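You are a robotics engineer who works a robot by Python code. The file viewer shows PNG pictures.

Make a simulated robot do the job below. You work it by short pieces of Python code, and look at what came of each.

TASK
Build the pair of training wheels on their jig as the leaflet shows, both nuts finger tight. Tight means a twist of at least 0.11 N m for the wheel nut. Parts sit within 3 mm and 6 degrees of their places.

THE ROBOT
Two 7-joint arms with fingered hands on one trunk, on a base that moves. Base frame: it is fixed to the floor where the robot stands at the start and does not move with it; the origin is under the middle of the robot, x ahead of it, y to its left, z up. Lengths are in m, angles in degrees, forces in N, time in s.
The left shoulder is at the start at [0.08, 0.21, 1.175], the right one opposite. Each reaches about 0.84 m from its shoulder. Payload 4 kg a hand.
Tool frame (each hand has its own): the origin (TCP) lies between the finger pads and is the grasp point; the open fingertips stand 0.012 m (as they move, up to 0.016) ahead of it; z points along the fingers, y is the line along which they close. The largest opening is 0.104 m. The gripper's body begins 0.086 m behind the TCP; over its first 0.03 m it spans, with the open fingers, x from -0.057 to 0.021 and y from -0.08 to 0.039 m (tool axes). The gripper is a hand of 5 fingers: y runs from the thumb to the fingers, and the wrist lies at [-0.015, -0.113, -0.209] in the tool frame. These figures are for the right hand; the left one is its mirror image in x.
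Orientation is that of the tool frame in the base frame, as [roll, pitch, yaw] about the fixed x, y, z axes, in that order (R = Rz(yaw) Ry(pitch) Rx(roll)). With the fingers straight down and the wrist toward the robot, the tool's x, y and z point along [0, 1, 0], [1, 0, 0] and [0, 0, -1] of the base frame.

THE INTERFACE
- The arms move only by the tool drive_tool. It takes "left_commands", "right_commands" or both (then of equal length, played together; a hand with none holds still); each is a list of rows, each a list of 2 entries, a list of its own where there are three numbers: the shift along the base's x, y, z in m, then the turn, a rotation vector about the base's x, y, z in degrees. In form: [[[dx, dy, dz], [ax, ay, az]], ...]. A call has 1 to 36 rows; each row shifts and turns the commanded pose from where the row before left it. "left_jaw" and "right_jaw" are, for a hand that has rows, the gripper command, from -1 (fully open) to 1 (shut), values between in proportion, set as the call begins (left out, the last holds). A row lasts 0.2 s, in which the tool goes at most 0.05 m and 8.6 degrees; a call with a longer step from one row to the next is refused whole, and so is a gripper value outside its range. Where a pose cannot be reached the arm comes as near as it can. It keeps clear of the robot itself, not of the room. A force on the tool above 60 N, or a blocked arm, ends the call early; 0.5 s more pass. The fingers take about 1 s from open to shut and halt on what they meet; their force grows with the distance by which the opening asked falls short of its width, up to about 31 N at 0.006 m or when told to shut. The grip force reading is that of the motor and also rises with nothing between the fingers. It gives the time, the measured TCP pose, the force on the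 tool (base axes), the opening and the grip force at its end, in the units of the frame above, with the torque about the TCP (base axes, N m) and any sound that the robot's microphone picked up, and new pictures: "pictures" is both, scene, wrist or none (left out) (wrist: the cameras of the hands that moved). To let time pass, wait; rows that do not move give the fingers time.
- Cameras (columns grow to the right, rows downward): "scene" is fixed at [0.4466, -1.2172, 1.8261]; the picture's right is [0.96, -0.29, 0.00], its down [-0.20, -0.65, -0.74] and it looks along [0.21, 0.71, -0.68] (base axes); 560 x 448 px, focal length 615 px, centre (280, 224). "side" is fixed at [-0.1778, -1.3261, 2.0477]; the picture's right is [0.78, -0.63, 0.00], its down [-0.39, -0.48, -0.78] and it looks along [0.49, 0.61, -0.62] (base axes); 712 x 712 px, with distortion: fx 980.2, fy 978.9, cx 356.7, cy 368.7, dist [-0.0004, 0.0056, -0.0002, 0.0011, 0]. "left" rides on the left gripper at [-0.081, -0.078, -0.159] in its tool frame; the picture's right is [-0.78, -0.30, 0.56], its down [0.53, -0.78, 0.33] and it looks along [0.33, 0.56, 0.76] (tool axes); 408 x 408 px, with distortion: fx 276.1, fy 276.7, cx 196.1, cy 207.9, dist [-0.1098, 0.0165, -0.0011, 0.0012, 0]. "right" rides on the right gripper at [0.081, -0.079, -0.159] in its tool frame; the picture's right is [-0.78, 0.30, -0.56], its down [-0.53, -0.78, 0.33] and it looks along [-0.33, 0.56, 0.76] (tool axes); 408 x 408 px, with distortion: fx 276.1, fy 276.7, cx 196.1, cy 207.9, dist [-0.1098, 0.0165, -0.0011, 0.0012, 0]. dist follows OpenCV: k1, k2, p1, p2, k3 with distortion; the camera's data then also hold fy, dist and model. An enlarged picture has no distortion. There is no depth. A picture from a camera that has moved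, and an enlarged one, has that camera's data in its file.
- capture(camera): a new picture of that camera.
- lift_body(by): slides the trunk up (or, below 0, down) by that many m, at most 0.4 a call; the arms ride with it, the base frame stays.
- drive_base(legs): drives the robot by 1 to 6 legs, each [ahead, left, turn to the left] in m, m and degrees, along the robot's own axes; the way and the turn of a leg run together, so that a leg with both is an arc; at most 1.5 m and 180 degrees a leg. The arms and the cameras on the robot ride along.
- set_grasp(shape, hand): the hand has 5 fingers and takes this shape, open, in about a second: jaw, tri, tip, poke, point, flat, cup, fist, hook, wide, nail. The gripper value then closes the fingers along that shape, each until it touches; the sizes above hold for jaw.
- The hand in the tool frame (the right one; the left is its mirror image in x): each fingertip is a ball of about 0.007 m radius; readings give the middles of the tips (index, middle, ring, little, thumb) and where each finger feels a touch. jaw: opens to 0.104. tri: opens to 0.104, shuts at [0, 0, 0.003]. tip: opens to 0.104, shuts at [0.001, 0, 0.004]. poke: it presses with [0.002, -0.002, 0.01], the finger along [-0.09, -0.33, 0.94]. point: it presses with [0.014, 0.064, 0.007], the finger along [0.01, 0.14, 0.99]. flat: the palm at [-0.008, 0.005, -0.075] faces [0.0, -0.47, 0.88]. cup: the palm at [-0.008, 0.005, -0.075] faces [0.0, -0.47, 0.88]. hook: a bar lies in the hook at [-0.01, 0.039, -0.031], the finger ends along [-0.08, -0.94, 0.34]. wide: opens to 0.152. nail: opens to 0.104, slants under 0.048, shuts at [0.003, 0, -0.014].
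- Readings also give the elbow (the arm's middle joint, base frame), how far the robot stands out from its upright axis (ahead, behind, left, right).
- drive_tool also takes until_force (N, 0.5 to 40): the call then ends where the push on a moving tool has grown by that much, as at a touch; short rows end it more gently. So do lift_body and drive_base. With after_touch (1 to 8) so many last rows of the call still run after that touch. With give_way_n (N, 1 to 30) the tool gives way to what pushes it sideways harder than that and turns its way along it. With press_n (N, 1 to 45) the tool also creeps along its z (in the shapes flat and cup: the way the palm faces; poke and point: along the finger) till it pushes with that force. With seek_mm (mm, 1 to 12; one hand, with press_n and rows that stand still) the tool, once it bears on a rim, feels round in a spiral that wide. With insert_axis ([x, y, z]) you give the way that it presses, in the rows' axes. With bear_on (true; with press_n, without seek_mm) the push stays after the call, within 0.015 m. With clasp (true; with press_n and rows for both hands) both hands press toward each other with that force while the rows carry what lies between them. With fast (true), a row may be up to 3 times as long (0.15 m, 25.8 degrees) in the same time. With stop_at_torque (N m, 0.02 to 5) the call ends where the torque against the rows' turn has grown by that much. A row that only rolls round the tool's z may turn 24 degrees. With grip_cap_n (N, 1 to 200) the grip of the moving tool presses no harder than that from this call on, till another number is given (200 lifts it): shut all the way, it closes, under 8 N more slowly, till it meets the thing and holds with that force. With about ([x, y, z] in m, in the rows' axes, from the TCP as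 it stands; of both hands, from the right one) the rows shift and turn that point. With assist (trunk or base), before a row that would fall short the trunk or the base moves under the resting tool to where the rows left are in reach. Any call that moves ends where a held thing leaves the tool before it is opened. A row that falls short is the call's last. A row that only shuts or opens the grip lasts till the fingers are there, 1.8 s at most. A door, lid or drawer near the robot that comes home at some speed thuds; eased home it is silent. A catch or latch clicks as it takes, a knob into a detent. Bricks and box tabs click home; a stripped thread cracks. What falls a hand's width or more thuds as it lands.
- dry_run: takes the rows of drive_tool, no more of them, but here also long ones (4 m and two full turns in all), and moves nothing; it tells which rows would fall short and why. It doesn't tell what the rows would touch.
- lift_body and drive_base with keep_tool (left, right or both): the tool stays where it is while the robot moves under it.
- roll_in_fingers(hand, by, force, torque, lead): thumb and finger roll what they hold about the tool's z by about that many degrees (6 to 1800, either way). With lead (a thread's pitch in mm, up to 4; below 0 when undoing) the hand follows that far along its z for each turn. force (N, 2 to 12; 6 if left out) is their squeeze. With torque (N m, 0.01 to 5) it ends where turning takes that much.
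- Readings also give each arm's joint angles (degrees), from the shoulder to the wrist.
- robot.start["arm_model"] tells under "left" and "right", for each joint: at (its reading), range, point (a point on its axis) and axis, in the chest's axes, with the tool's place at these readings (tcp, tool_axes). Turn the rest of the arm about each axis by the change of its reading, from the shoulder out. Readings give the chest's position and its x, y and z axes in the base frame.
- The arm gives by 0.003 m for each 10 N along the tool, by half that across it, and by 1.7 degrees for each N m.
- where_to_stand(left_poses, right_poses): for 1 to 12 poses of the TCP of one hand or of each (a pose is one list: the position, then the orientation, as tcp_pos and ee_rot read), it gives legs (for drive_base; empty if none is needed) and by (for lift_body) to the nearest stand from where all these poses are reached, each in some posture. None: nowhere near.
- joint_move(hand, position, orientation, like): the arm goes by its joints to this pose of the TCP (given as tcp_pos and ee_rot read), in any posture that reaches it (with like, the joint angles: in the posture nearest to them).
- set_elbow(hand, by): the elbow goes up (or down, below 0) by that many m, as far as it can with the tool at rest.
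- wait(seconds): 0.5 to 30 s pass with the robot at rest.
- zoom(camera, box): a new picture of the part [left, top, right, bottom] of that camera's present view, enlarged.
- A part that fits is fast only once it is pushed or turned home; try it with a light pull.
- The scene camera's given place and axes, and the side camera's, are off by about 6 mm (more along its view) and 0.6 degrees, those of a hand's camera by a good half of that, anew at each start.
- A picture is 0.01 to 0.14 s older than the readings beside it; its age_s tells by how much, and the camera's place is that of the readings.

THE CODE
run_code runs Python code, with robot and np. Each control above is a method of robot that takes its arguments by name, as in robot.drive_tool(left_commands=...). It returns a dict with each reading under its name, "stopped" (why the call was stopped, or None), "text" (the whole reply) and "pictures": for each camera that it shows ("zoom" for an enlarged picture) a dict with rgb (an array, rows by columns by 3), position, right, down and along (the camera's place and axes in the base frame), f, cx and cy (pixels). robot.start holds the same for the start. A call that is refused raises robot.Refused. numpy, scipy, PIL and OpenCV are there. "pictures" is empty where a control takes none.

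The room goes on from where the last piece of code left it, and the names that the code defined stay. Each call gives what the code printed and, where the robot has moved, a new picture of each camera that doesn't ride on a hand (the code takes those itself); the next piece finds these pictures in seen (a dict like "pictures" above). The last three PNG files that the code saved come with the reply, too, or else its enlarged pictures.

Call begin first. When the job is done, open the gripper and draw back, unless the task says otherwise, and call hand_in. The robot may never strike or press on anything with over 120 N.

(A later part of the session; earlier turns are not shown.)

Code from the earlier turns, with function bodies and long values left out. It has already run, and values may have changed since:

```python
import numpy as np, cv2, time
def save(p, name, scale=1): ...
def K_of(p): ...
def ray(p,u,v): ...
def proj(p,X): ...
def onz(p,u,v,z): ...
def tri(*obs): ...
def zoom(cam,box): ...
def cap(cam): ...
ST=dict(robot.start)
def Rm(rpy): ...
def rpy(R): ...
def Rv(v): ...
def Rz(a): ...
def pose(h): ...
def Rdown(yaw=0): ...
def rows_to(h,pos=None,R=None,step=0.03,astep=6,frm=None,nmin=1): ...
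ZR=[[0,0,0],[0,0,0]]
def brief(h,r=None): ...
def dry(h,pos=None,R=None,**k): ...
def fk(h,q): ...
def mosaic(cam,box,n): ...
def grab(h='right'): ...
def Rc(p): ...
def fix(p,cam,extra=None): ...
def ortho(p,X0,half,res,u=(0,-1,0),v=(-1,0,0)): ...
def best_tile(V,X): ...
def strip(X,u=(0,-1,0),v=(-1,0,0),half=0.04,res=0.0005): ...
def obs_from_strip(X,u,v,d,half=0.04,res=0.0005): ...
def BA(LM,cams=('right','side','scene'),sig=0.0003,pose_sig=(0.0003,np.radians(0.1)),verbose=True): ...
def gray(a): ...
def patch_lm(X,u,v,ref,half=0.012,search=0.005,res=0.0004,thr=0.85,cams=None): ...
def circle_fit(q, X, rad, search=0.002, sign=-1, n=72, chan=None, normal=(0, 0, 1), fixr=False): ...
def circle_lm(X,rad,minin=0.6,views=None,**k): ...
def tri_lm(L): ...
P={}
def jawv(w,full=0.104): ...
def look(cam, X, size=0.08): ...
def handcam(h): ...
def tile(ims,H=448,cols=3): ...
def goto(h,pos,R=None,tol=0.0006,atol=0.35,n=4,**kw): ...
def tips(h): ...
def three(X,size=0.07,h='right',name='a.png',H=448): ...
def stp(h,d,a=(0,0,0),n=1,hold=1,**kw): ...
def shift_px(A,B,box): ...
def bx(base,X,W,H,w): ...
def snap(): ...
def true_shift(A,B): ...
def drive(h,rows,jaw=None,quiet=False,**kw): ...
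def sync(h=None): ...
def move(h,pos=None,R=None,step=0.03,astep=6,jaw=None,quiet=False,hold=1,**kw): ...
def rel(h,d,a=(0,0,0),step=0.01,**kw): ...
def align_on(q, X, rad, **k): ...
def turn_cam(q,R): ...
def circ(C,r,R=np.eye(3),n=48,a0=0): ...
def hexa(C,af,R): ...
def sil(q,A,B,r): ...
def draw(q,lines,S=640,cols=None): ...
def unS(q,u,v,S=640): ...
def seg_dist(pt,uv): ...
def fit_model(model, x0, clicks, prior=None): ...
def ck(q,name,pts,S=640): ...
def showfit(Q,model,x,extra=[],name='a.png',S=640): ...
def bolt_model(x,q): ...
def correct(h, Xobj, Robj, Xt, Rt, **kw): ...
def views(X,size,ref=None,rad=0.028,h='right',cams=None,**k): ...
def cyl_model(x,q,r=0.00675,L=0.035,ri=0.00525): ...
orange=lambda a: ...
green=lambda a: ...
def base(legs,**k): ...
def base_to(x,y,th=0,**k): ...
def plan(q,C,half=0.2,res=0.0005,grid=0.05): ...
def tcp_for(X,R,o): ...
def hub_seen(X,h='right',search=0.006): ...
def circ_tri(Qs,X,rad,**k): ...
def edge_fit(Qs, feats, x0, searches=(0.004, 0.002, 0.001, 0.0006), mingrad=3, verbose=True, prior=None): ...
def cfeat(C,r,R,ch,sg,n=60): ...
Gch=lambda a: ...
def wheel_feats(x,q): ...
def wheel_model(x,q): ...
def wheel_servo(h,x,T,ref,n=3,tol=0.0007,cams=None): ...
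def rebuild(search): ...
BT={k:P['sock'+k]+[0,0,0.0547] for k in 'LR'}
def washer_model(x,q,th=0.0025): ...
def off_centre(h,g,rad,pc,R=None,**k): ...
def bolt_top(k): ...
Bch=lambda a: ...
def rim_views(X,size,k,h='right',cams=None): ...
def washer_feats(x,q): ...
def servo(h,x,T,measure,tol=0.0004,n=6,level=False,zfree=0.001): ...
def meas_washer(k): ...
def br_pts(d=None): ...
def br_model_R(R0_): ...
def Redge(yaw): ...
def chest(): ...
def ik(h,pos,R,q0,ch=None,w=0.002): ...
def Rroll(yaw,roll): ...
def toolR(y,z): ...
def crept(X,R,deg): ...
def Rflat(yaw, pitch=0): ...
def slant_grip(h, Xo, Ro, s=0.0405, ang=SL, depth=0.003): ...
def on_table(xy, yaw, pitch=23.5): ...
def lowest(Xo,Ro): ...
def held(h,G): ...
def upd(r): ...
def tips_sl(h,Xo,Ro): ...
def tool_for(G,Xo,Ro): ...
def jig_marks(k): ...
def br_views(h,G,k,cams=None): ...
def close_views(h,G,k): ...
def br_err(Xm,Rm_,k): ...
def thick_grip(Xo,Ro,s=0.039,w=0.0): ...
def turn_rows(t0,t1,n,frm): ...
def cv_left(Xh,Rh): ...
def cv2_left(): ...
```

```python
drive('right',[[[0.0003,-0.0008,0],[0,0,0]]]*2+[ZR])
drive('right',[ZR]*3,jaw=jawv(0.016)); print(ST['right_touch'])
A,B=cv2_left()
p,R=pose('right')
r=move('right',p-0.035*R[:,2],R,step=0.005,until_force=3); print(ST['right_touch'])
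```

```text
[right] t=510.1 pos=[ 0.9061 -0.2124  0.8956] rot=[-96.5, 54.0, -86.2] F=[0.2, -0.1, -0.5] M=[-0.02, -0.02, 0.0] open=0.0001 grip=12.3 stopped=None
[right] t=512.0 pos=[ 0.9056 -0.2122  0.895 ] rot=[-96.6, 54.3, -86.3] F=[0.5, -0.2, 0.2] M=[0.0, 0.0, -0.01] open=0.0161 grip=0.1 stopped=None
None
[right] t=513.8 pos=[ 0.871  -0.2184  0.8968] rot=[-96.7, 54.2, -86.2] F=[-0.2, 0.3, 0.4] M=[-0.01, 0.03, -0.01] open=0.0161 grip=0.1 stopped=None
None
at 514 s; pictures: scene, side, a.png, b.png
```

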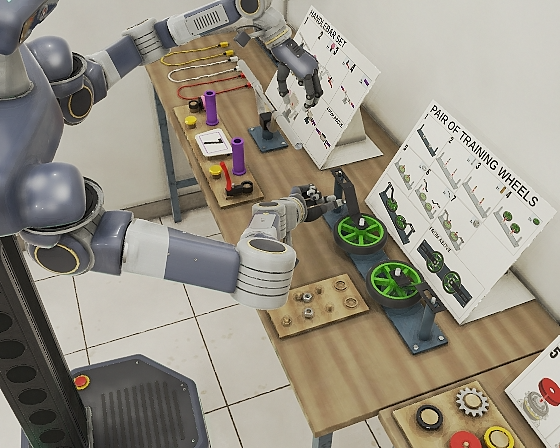

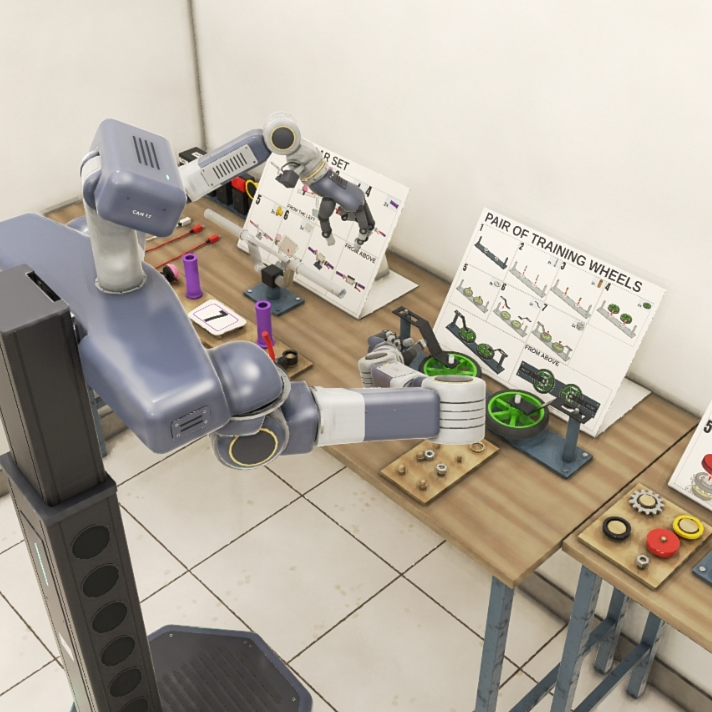

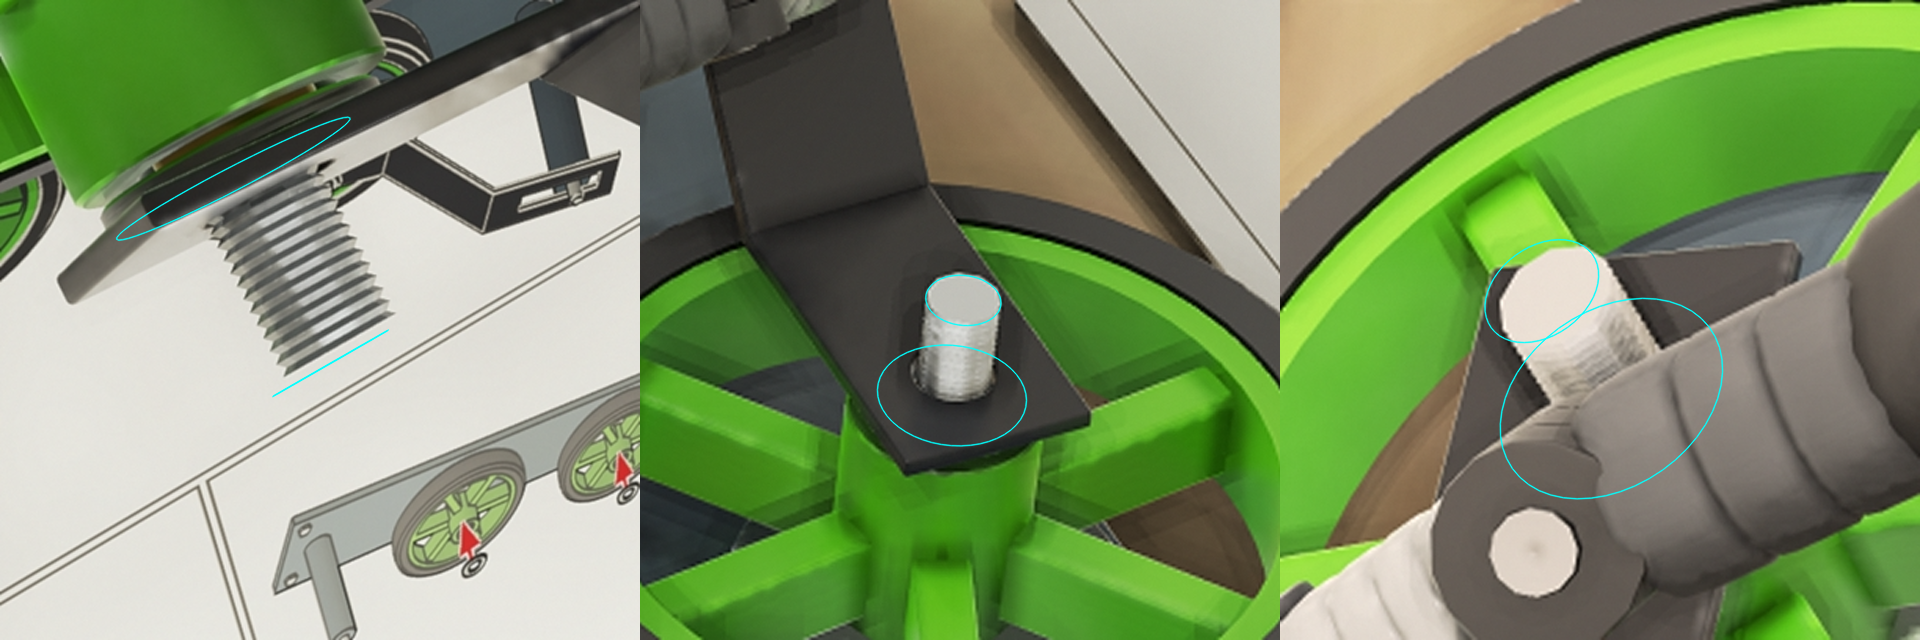

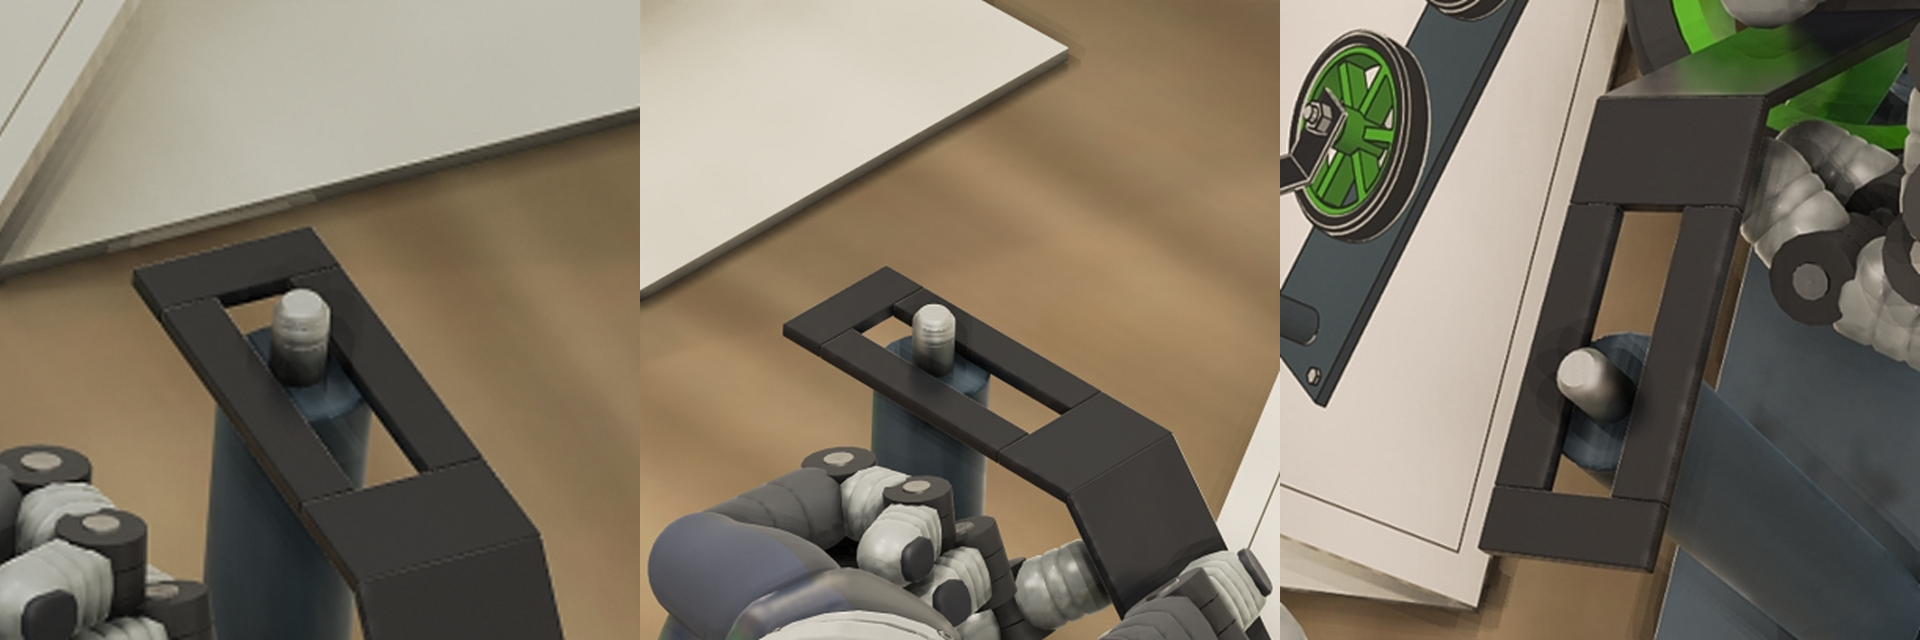

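```python
p,R=pose('right')
move('right',p+[-0.05,-0.02,0.06],R,step=0.02)
dry('right',np.array([0.78,-0.50,1.02]),Rdown(0))
move('right',np.array([0.78,-0.50,1.02]),Rdown(0),step=0.03,astep=7)
move('left',np.array([0.66,0.04,1.10]),Rdown(0),step=0.04,astep=8)
base_to(0.26,-0.13); sync(); print(ST['robot x, y, heading'])
upd(robot.set_grasp(shape='tip',hand='right')); sync()
move('right',np.array([0.735,-0.43,0.90]),Rdown(4.7),step=0.03,jaw=jawv(0.04))
print(ST['right_joint angles'],ST['right_fingertips'])
Xn=(np.array(P['nutL'])+P['nutR'])/2
Q=[look(c,Xn,0.1) for c in('right','scene','side')]
save(np.hstack([draw(q,[circ(P['nutL'],0.0052),circ(P['nutR'],0.0052)]) for q in Q]),'a.png')
```

```text
[right] t=515.4 pos=[ 0.8209 -0.2379  0.9562] rot=[-96.6, 54.3, -86.2] F=[0.5, -0.1, 0.4] M=[0.0, 0.0, 0.01] open=0.0161 grip=0.0 stopped=None
every row is in reach
right fingertips at the last pose, as now bent (base frame): [[0.795, -0.49, 1.018], [0.795, -0.508, 1.018], [0.773, -0.524, 1.077], [0.772, -0.535, 1.084], [0.764, -0.499, 1.019]]
[right] t=521.0 pos=[ 0.7814 -0.499   1.0213] rot=[-179.9, -0.3, 90.0] F=[-0.9, -0.7, 0.3] M=[0.01, 0.01, -0.06] open=0.0161 grip=0.1 stopped=None
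[left] t=522.9 pos=[0.6594 0.039  1.0995] rot=[-179.8, 0.0, 89.9] F=[-0.5, -0.2, 0.6] M=[-0.01, -0.01, -0.01] open=0.0339 grip=0.0 stopped=None
base [0.2586, -0.1329, 0.0] [0.586, 0.27, 0.576, 0.534] None
[0.2586, -0.1329, 0.0]
[right] t=527.4 pos=[ 0.7344 -0.4292  0.8994] rot=[179.9, -0.1, 94.6] F=[0.3, -0.8, 0.0] M=[0.02, 0.03, -0.03] open=0.04 grip=0.0 stopped=None
[78.1, 58.7, -83.0, 110.1, 48.5, -71.3, 21.8] [[0.0006, 0.0254, 0.0037], [-0.0078, -0.0025, -0.047], [-0.0254, -0.007, -0.0562], [-0.0358, -0.0079, -0.0622], [0.0008, -0.0282, 0.003]]
at 527 s; pictures: scene, side, a.png
```

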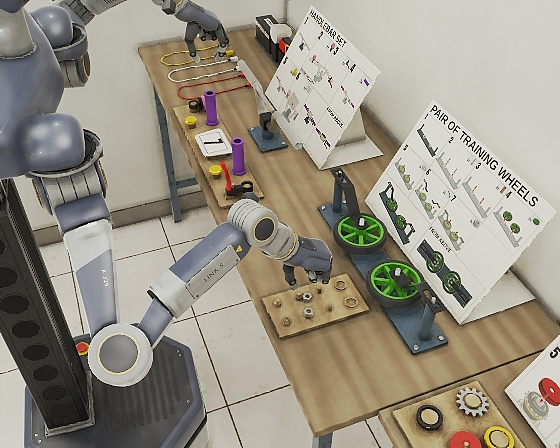

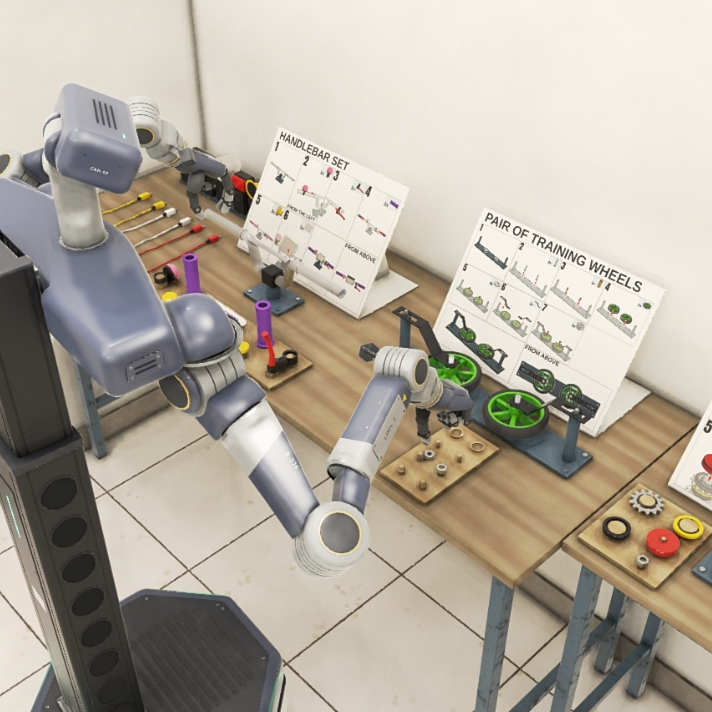

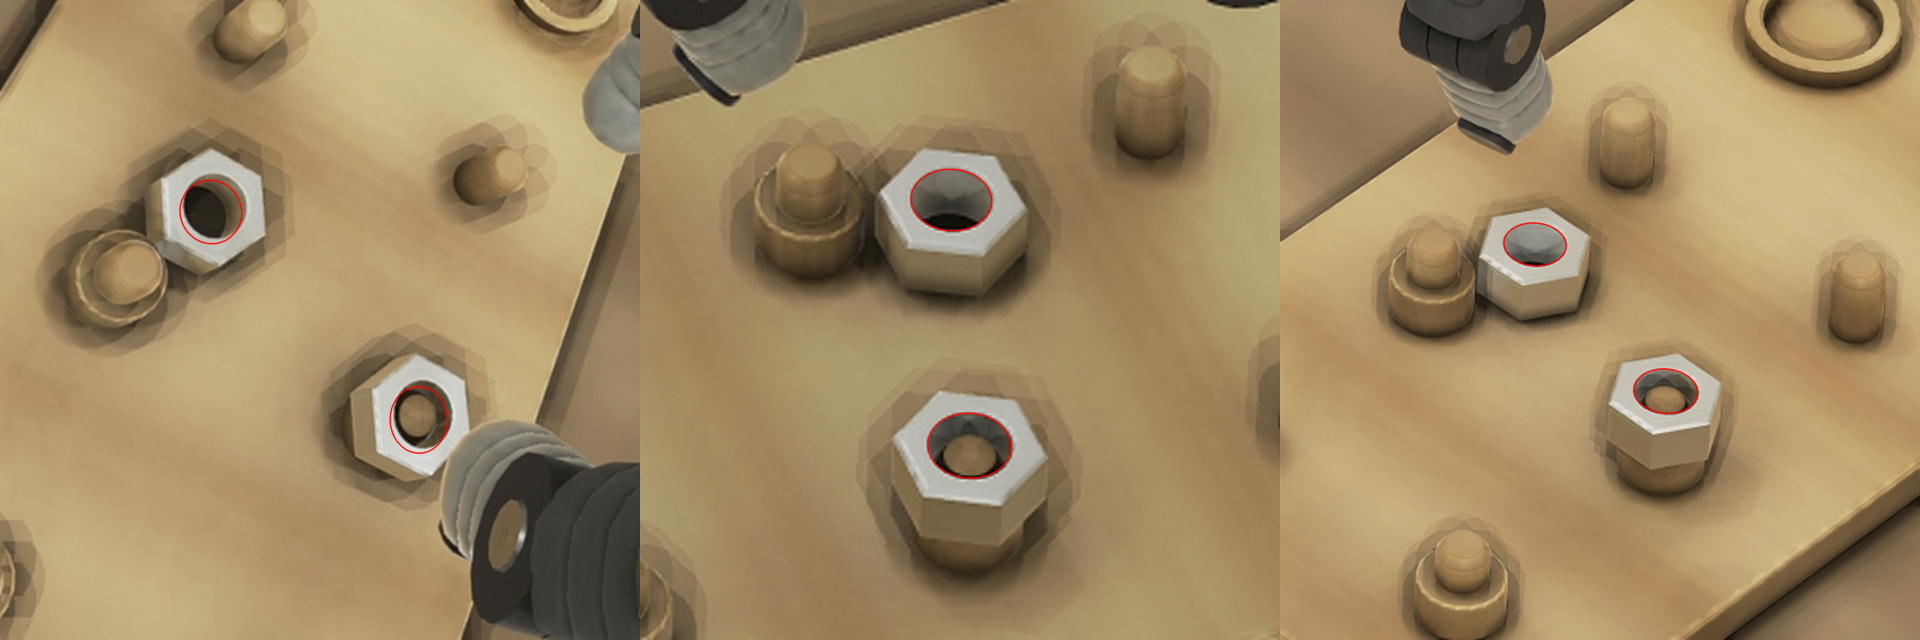

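```python
def nut_model(x,q):
    R=Rv([x[3],x[4],0])@Rz(x[5]); T=np.array(x[:3]); af=x[6]/1000 if len(x)>6 else 0.017
    top=hexa(T,af,R); bot=hexa(T-R[:,2]*0.0084,af,R)
    return {'top':[top],'bot':[bot],'bore':[circ(T,0.0052,R)],'hc':[np.array([T,T])]}
sh=lambda L,d:[(u-d,v) for u,v in L]
cl=ck(Q[1],'top*',sh([(936,391),(1014,397),(1047,453),(1003,506),(921,499),(893,443)],640))+ck(Q[2],'top*',sh([(1678,353),(1721,375),(1709,414),(1651,433),(1609,408),(1622,369)],1280))
xR=fit_model(nut_model,np.r_[P['nutR'],0,0,4.7,17],cl,prior=lambda y:y[3:5]*10); print(xR)
cl=ck(Q[1],'top*',sh([(919,149),(996,154),(1027,208),(984,257),(906,251),(877,196)],640))+ck(Q[2],'top*',sh([(1547,207),(1589,230),(1578,268),(1522,285),(1480,261),(1493,223)],1280))
xL=fit_model(nut_model,np.r_[P['nutL'],0,0,4.7,17],cl,prior=lambda y:y[3:5]*10); print(xL)
save(np.hstack([draw(q,sum(nut_model(xR,q).values(),[])+sum(nut_model(xL,q).values(),[])) for q in Q]),'a.png')
print(hexa(np.zeros(3),0.017,np.eye(3)).round(4))
q=look('scene',np.array([1.03,-0.40,0.97]),0.13); save(np.array(q['rgb']),'b.png',2)
```

```text
rms mm 0.452 max 1.35
[ 0.7334 -0.4466  0.8266 -0.0005 -0.0013  6.9165 16.8572]
rms mm 0.371 max 1.05
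[ 0.7463 -0.4014  0.8186 -0.0004 -0.0012  6.9578 16.8797]
[[ 0.0085  0.0049  0.    ]
 [ 0.      0.0098  0.    ]
 [-0.0085  0.0049  0.    ]
 [-0.0085 -0.0049  0.    ]
 [-0.     -0.0098  0.    ]
 [ 0.0085 -0.0049  0.    ]
 [ 0.0085  0.0049  0.    ]]
at 527 s; pictures: a.png, b.png
```

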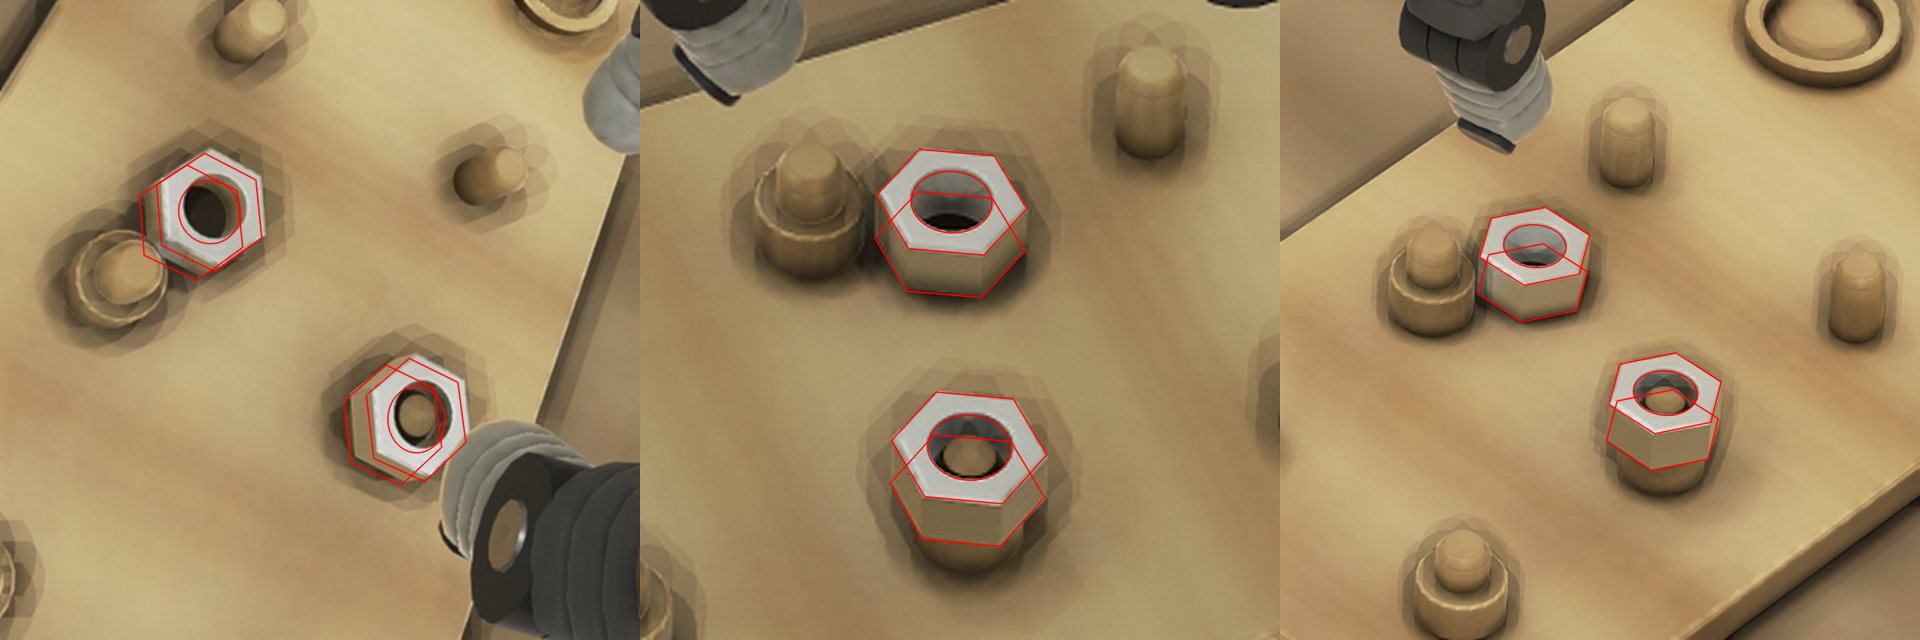

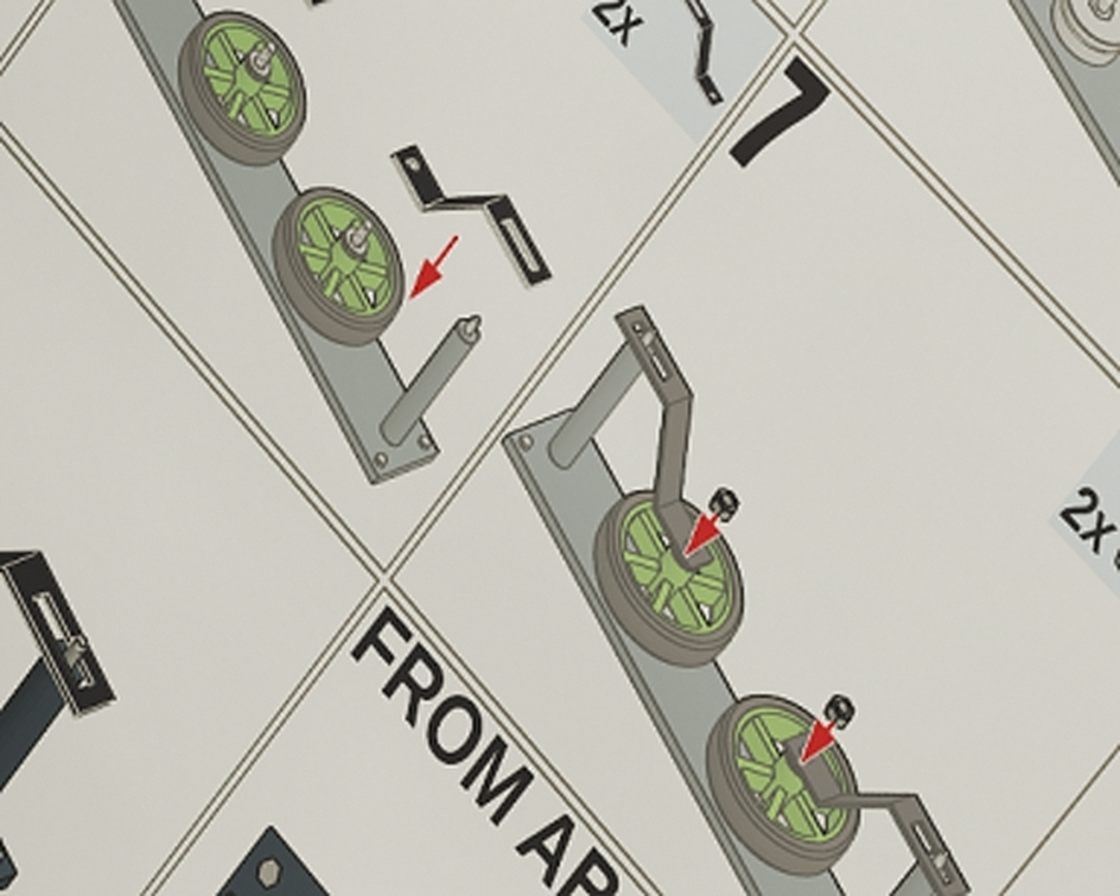

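```python
def nut_tcp(x,yaw,dz=0.0):
    R=Rdown(yaw); return np.array(x[:3])+[0,0,dz]-R@np.array([0.0007,-0.0018,0]),R
pk,Rk=nut_tcp(xR,6.9)
move('right',pk+[0,0,0.025],Rk,step=0.015,jaw=jawv(0.028))
move('right',pk,Rk,step=0.006,hold=2)
print(ST['right_fingertips'],((tips('right')[[0,4]]-xR[:3])*1000).round(1))
Q=[look(c,xR[:3],0.06) for c in('right','scene','side')]
save(np.hstack([draw(q,sum(nut_model(xR,q).values(),[])) for q in Q]),'a.png')
```

```text
[right] t=528.9 pos=[ 0.7353 -0.4456  0.8527] rot=[-180.0, 0.1, 97.1] F=[-1.5, -0.5, 0.5] M=[0.03, 0.0, -0.03] open=0.0266 grip=0.1 stopped=None
[right] t=530.5 pos=[ 0.7358 -0.4464  0.8256] rot=[-180.0, 0.1, 97.1] F=[-0.5, 0.0, -0.1] M=[0.03, -0.06, 0.05] open=0.0274 grip=0.0 stopped=None
[[-0.0003, 0.0213, 0.0034], [-0.009, -0.0041, -0.0477], [-0.0245, -0.0072, -0.055], [-0.0368, -0.0078, -0.061], [-0.0005, -0.022, 0.0038]] [[ 23.6   2.6  -4.4]
 [-19.4  -3.   -4.8]]
at 531 s; pictures: scene, side, a.png
```

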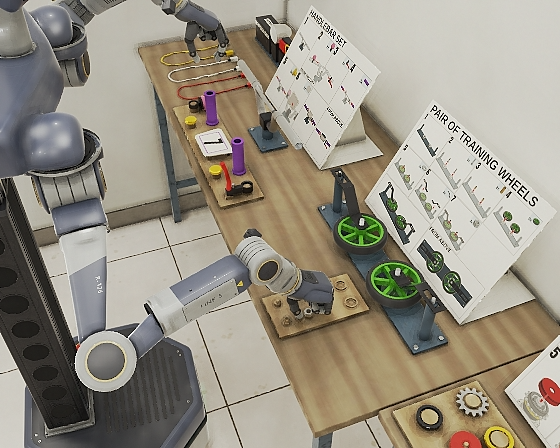

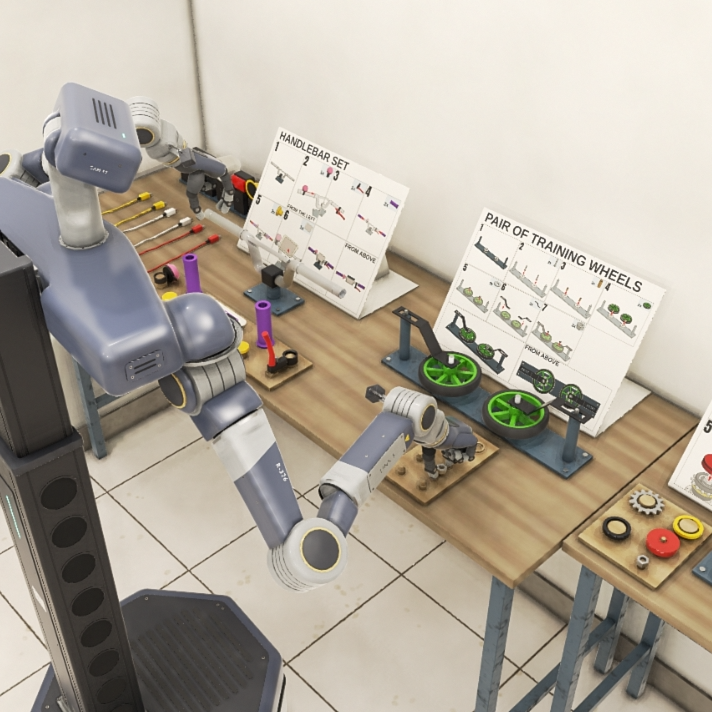

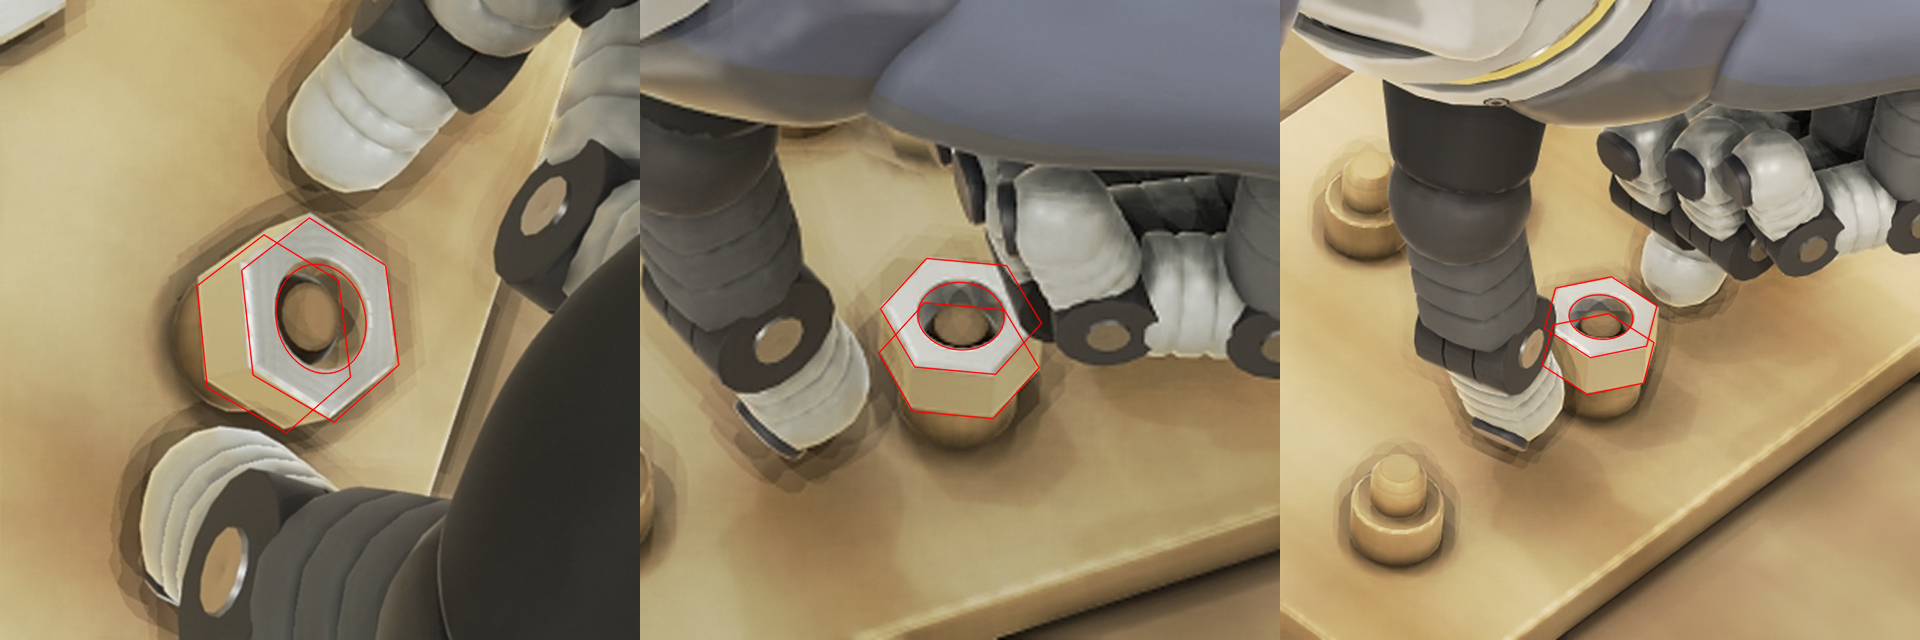

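```python
drive('right',[[[-0.0006,0,0.0008],[0,0,0]],ZR,ZR])
drive('right',[ZR],jaw=1,grip_cap_n=6); print(ST['right_touch'],ST['right_fingertips'])
p,R=pose('right'); Gn=(R.T@(xR[:3]-p),R.T@Rz(xR[5])); print(Gn[0])
drive('right',[[[0,0,0.002],[0,0,0]]]*5+[[[0,0,0.006],[0,0,0]]]*3+[ZR]); print(ST['right_touch'])
Xh,Rh=held('right',Gn); x=np.r_[Xh,0,0,6.9]
Q=[look(c,Xh,0.05) for c in('right','scene','side')]
save(np.hstack([draw(q,sum(nut_model(x,q).values(),[])) for q in Q]),'a.png')
```

```text
[right] t=531.2 pos=[ 0.7352 -0.4462  0.8266] rot=[-180.0, 0.1, 97.1] F=[-0.5, 0.4, 0.3] M=[0.0, 0.01, -0.01] open=0.0274 grip=0.0 stopped=None
[right] t=532.3 pos=[ 0.7354 -0.4462  0.8265] rot=[-180.0, 0.1, 97.1] F=[-0.3, 0.2, -0.3] M=[0.04, 0.02, 0.0] open=0.0138 grip=6.3 stopped=None
[[0.0012, 0.0062, 0.0036], None, None, None, [0.0, -0.0107, 0.0031]] [[0.0005, 0.0116, 0.0035], [-0.0091, -0.0035, -0.0495], [-0.0252, -0.0074, -0.0576], [-0.0357, -0.0081, -0.064], [0.0004, -0.0169, 0.0024]]
[-0.0002 -0.002  -0.0001]
[right] t=534.3 pos=[ 0.7346 -0.4461  0.8559] rot=[179.9, 0.0, 97.1] F=[0.1, 1.6, -0.4] M=[0.0, -0.01, 0.0] open=0.0107 grip=6.7 stopped=None
[[0.0014, 0.0067, 0.0035], None, None, None, [-0.0002, -0.0093, 0.0033]]
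at 534 s; pictures: scene, side, a.png
```

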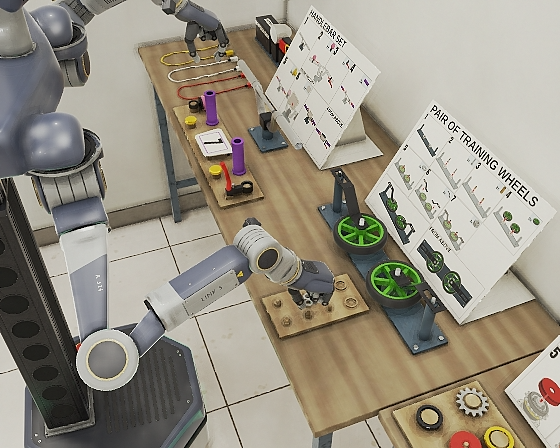

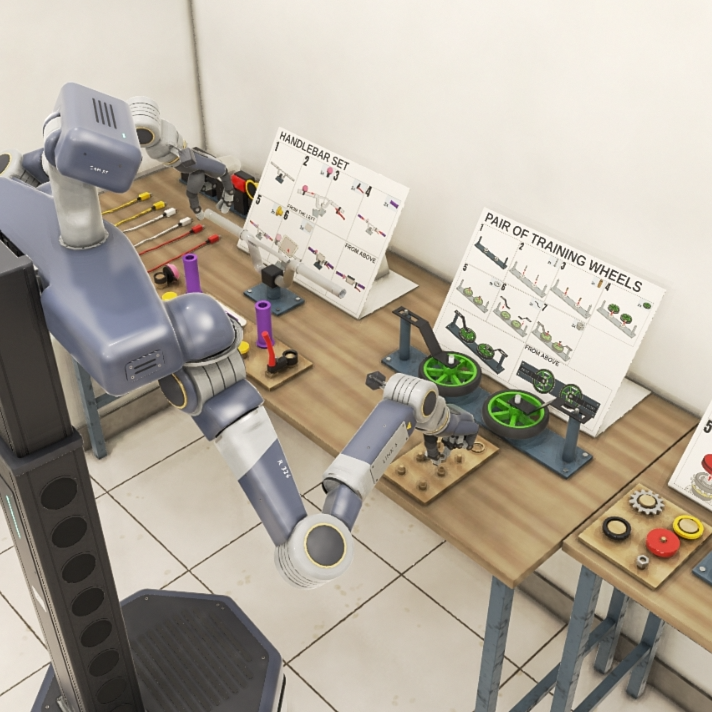

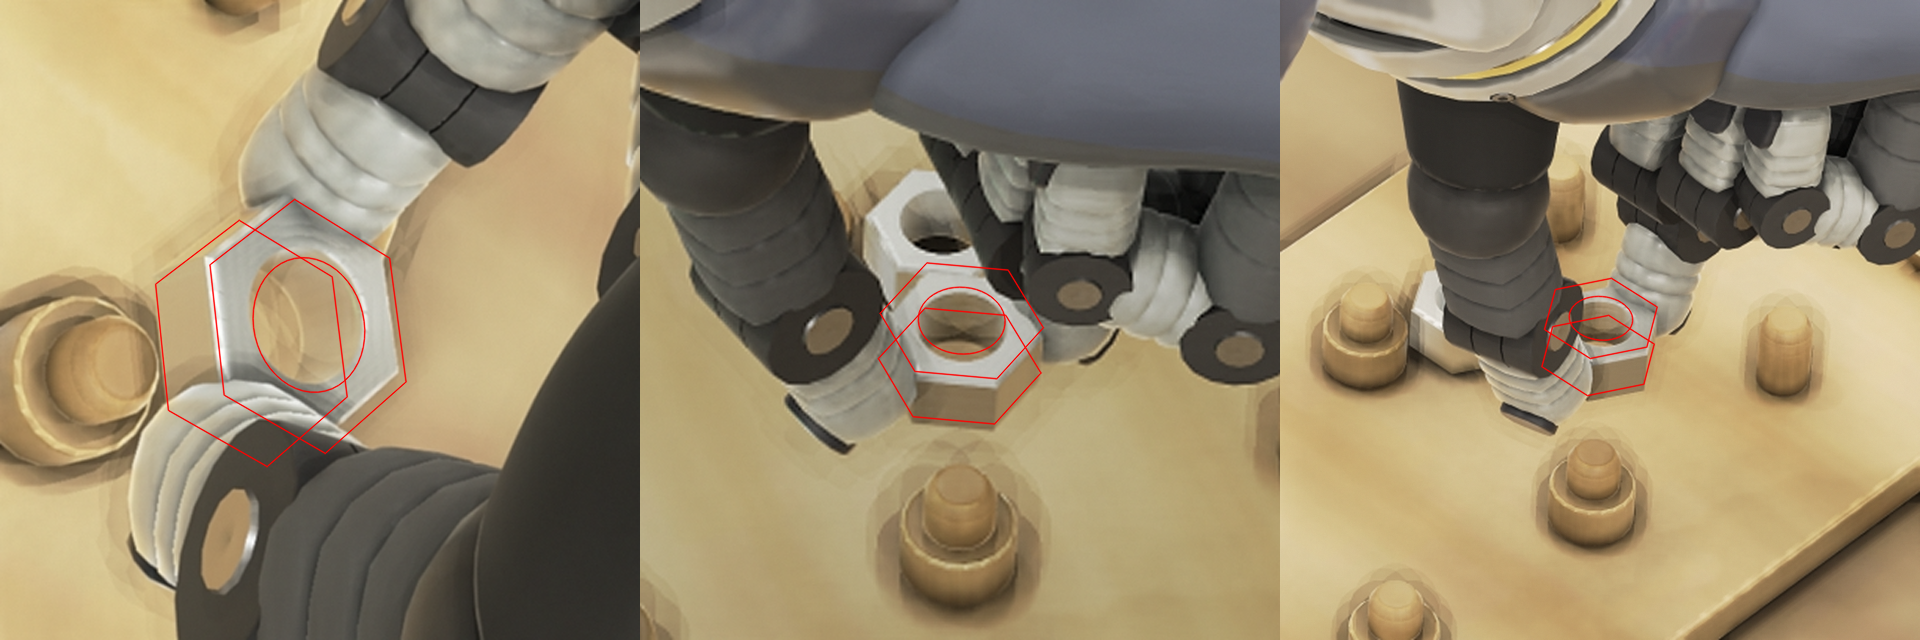

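```python
RN=Rdown(4.7)
def nut_goto(k,z,off=(0,0),R=None,**kw):
    R=RN if R is None else R
    return move('right',np.array([BT[k][0]+off[0],BT[k][1]+off[1],z])-R@Gn[0],R,**kw)
move('right',np.array([0.80,-0.44,0.93]),RN,step=0.025)
nut_goto('R',0.925,step=0.025); nut_goto('R',0.8955,step=0.008,hold=2)
print(ST['right_touch'],ST['right_joint angles'])
Xh,Rh=held('right',Gn); x=np.r_[Xh,0,0,4.5]
def nut_views(x,k,size=0.05,h='right'):
    Q=[look(c,x[:3]-[0,0,0.008],size) for c in(h,'scene','side')]
    ex=[circ(BT[k],0.005),circ([*BT[k][:2],0.8688],0.0055)]
    save(np.hstack([draw(q,sum(nut_model(x,q).values(),[])+ex,cols=[(255,0,0)]*4+[(0,255,255)]*2) for q in Q]),'a.png')
    save(np.hstack([draw(q,[]) for q in Q]),'b.png'); return Q
Q=nut_views(x,'R')
```

```text
[right] t=535.5 pos=[ 0.7986 -0.4398  0.9308] rot=[-180.0, 0.3, 94.7] F=[0.3, -0.8, -0.6] M=[-0.01, -0.01, 0.03] open=0.0107 grip=6.6 stopped=None
[right] t=537.4 pos=[ 0.9316 -0.4369  0.9246] rot=[179.9, 0.3, 94.7] F=[1.1, -0.3, -0.8] M=[0.0, -0.02, 0.0] open=0.0107 grip=6.1 stopped=None
[right] t=538.6 pos=[ 0.9319 -0.4364  0.8947] rot=[179.9, 0.3, 94.7] F=[0.3, -0.4, 0.3] M=[0.0, 0.01, -0.01] open=0.0118 grip=6.1 stopped=None
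[[0.0012, 0.007, 0.0042], None, None, None, [0.0008, -0.0099, 0.0037]] [42.6, 69.9, -70.6, 60.5, 56.8, -59.1, 9.7]
at 539 s; pictures: scene, side, a.png, b.png
```

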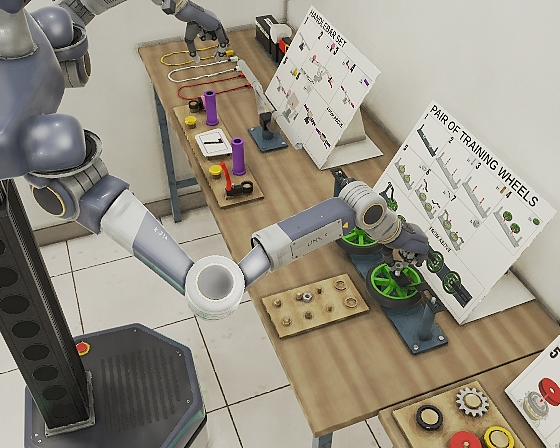

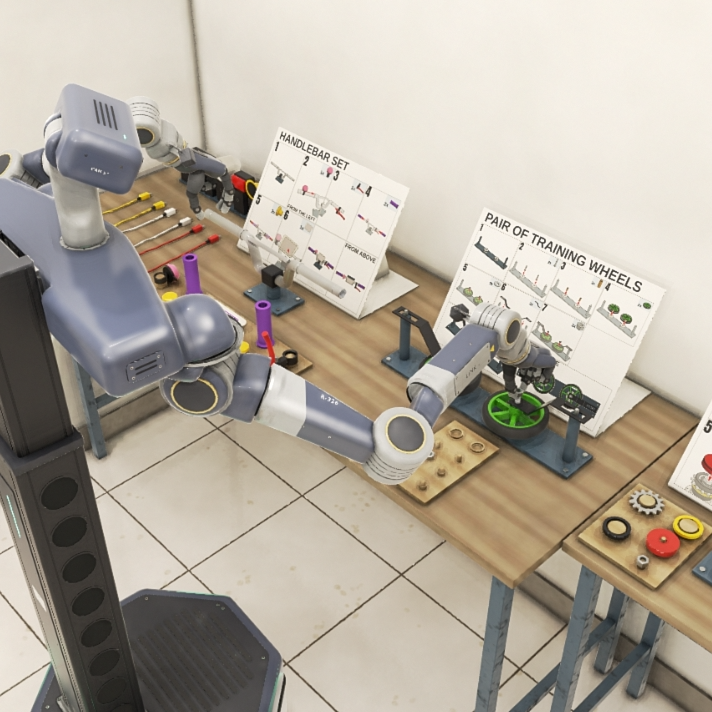

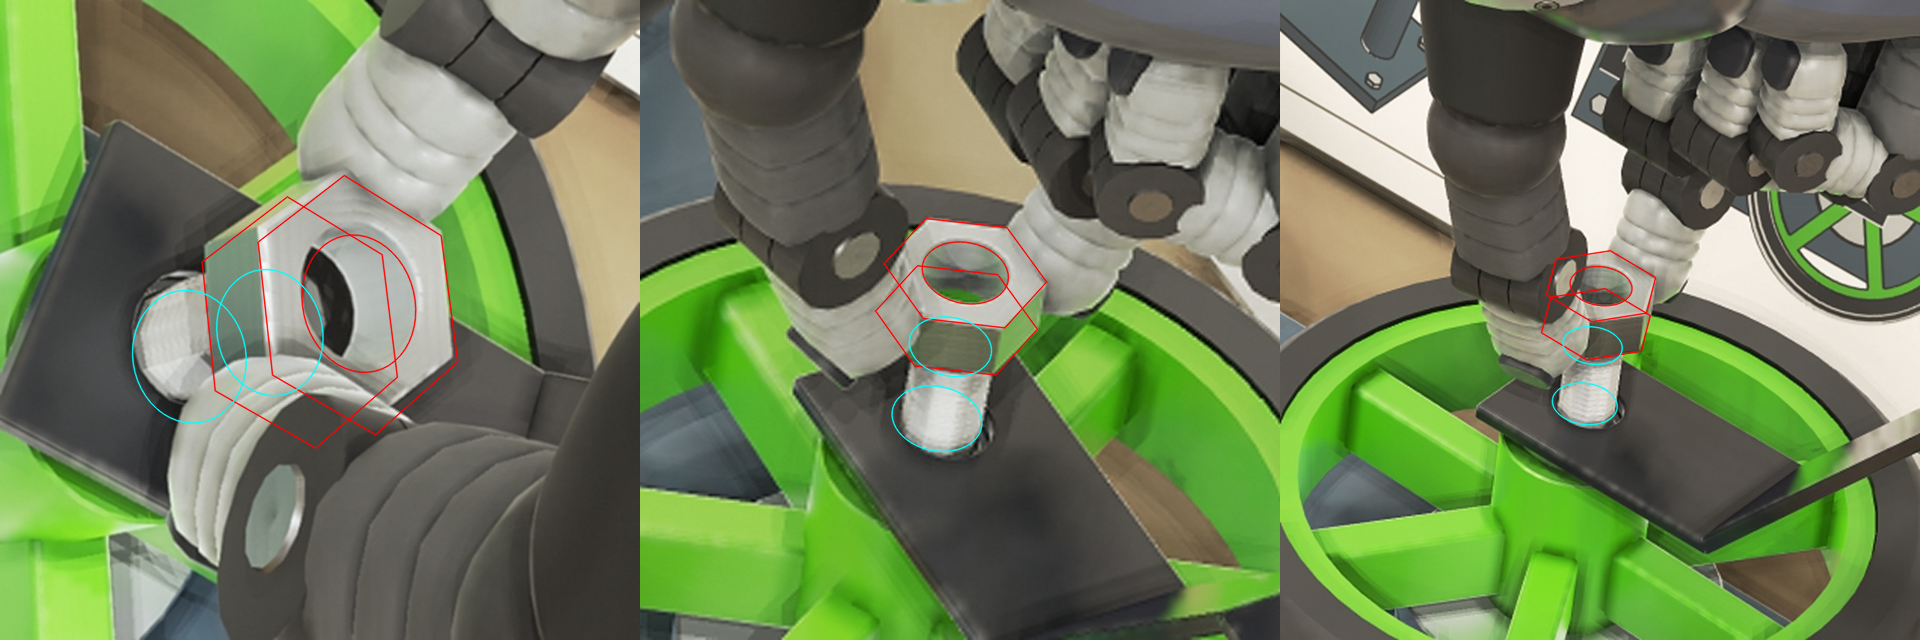

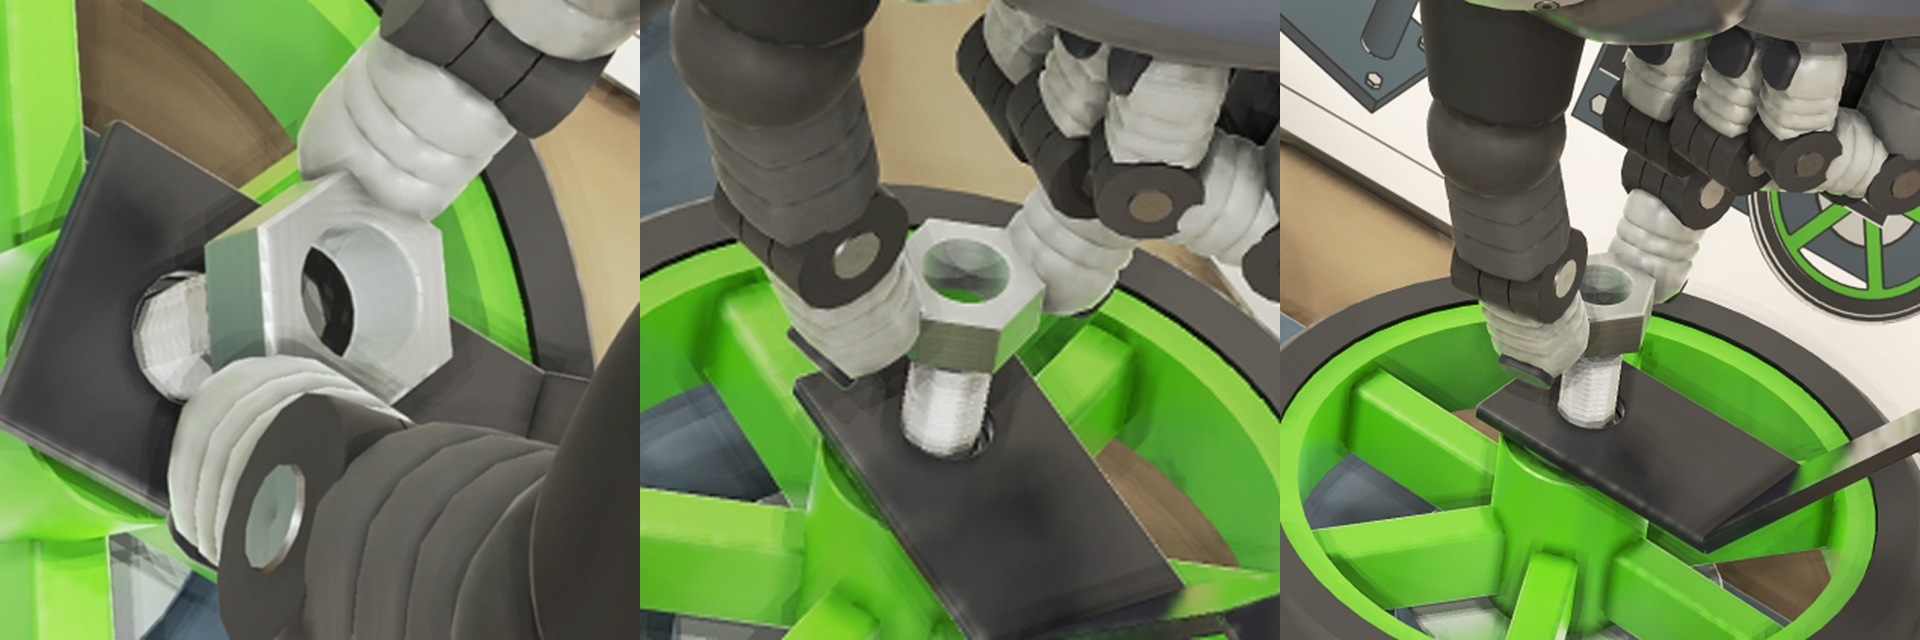

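```python
drive('right',[[[0.00005,0,-0.0008],[0,0,0]]]*9,until_force=2.0)
print(ST['right_touch']); Xh,Rh=held('right',Gn); x=np.r_[Xh,0,0,4.5]; print(Xh-BT['R'])
Q=nut_views(x,'R')
```

```text
[right] t=540.7 pos=[ 0.933  -0.4371  0.8872] rot=[179.9, 0.3, 94.7] F=[0.8, -0.1, -0.2] M=[-0.01, -0.01, -0.01] open=0.0127 grip=6.5 stopped=None
[[0.0007, 0.0072, 0.004], None, None, None, [0.0, -0.0092, 0.0025]]
[ 0.0013 -0.0006  0.0055]
at 541 s; pictures: scene, side, a.png, b.png
```

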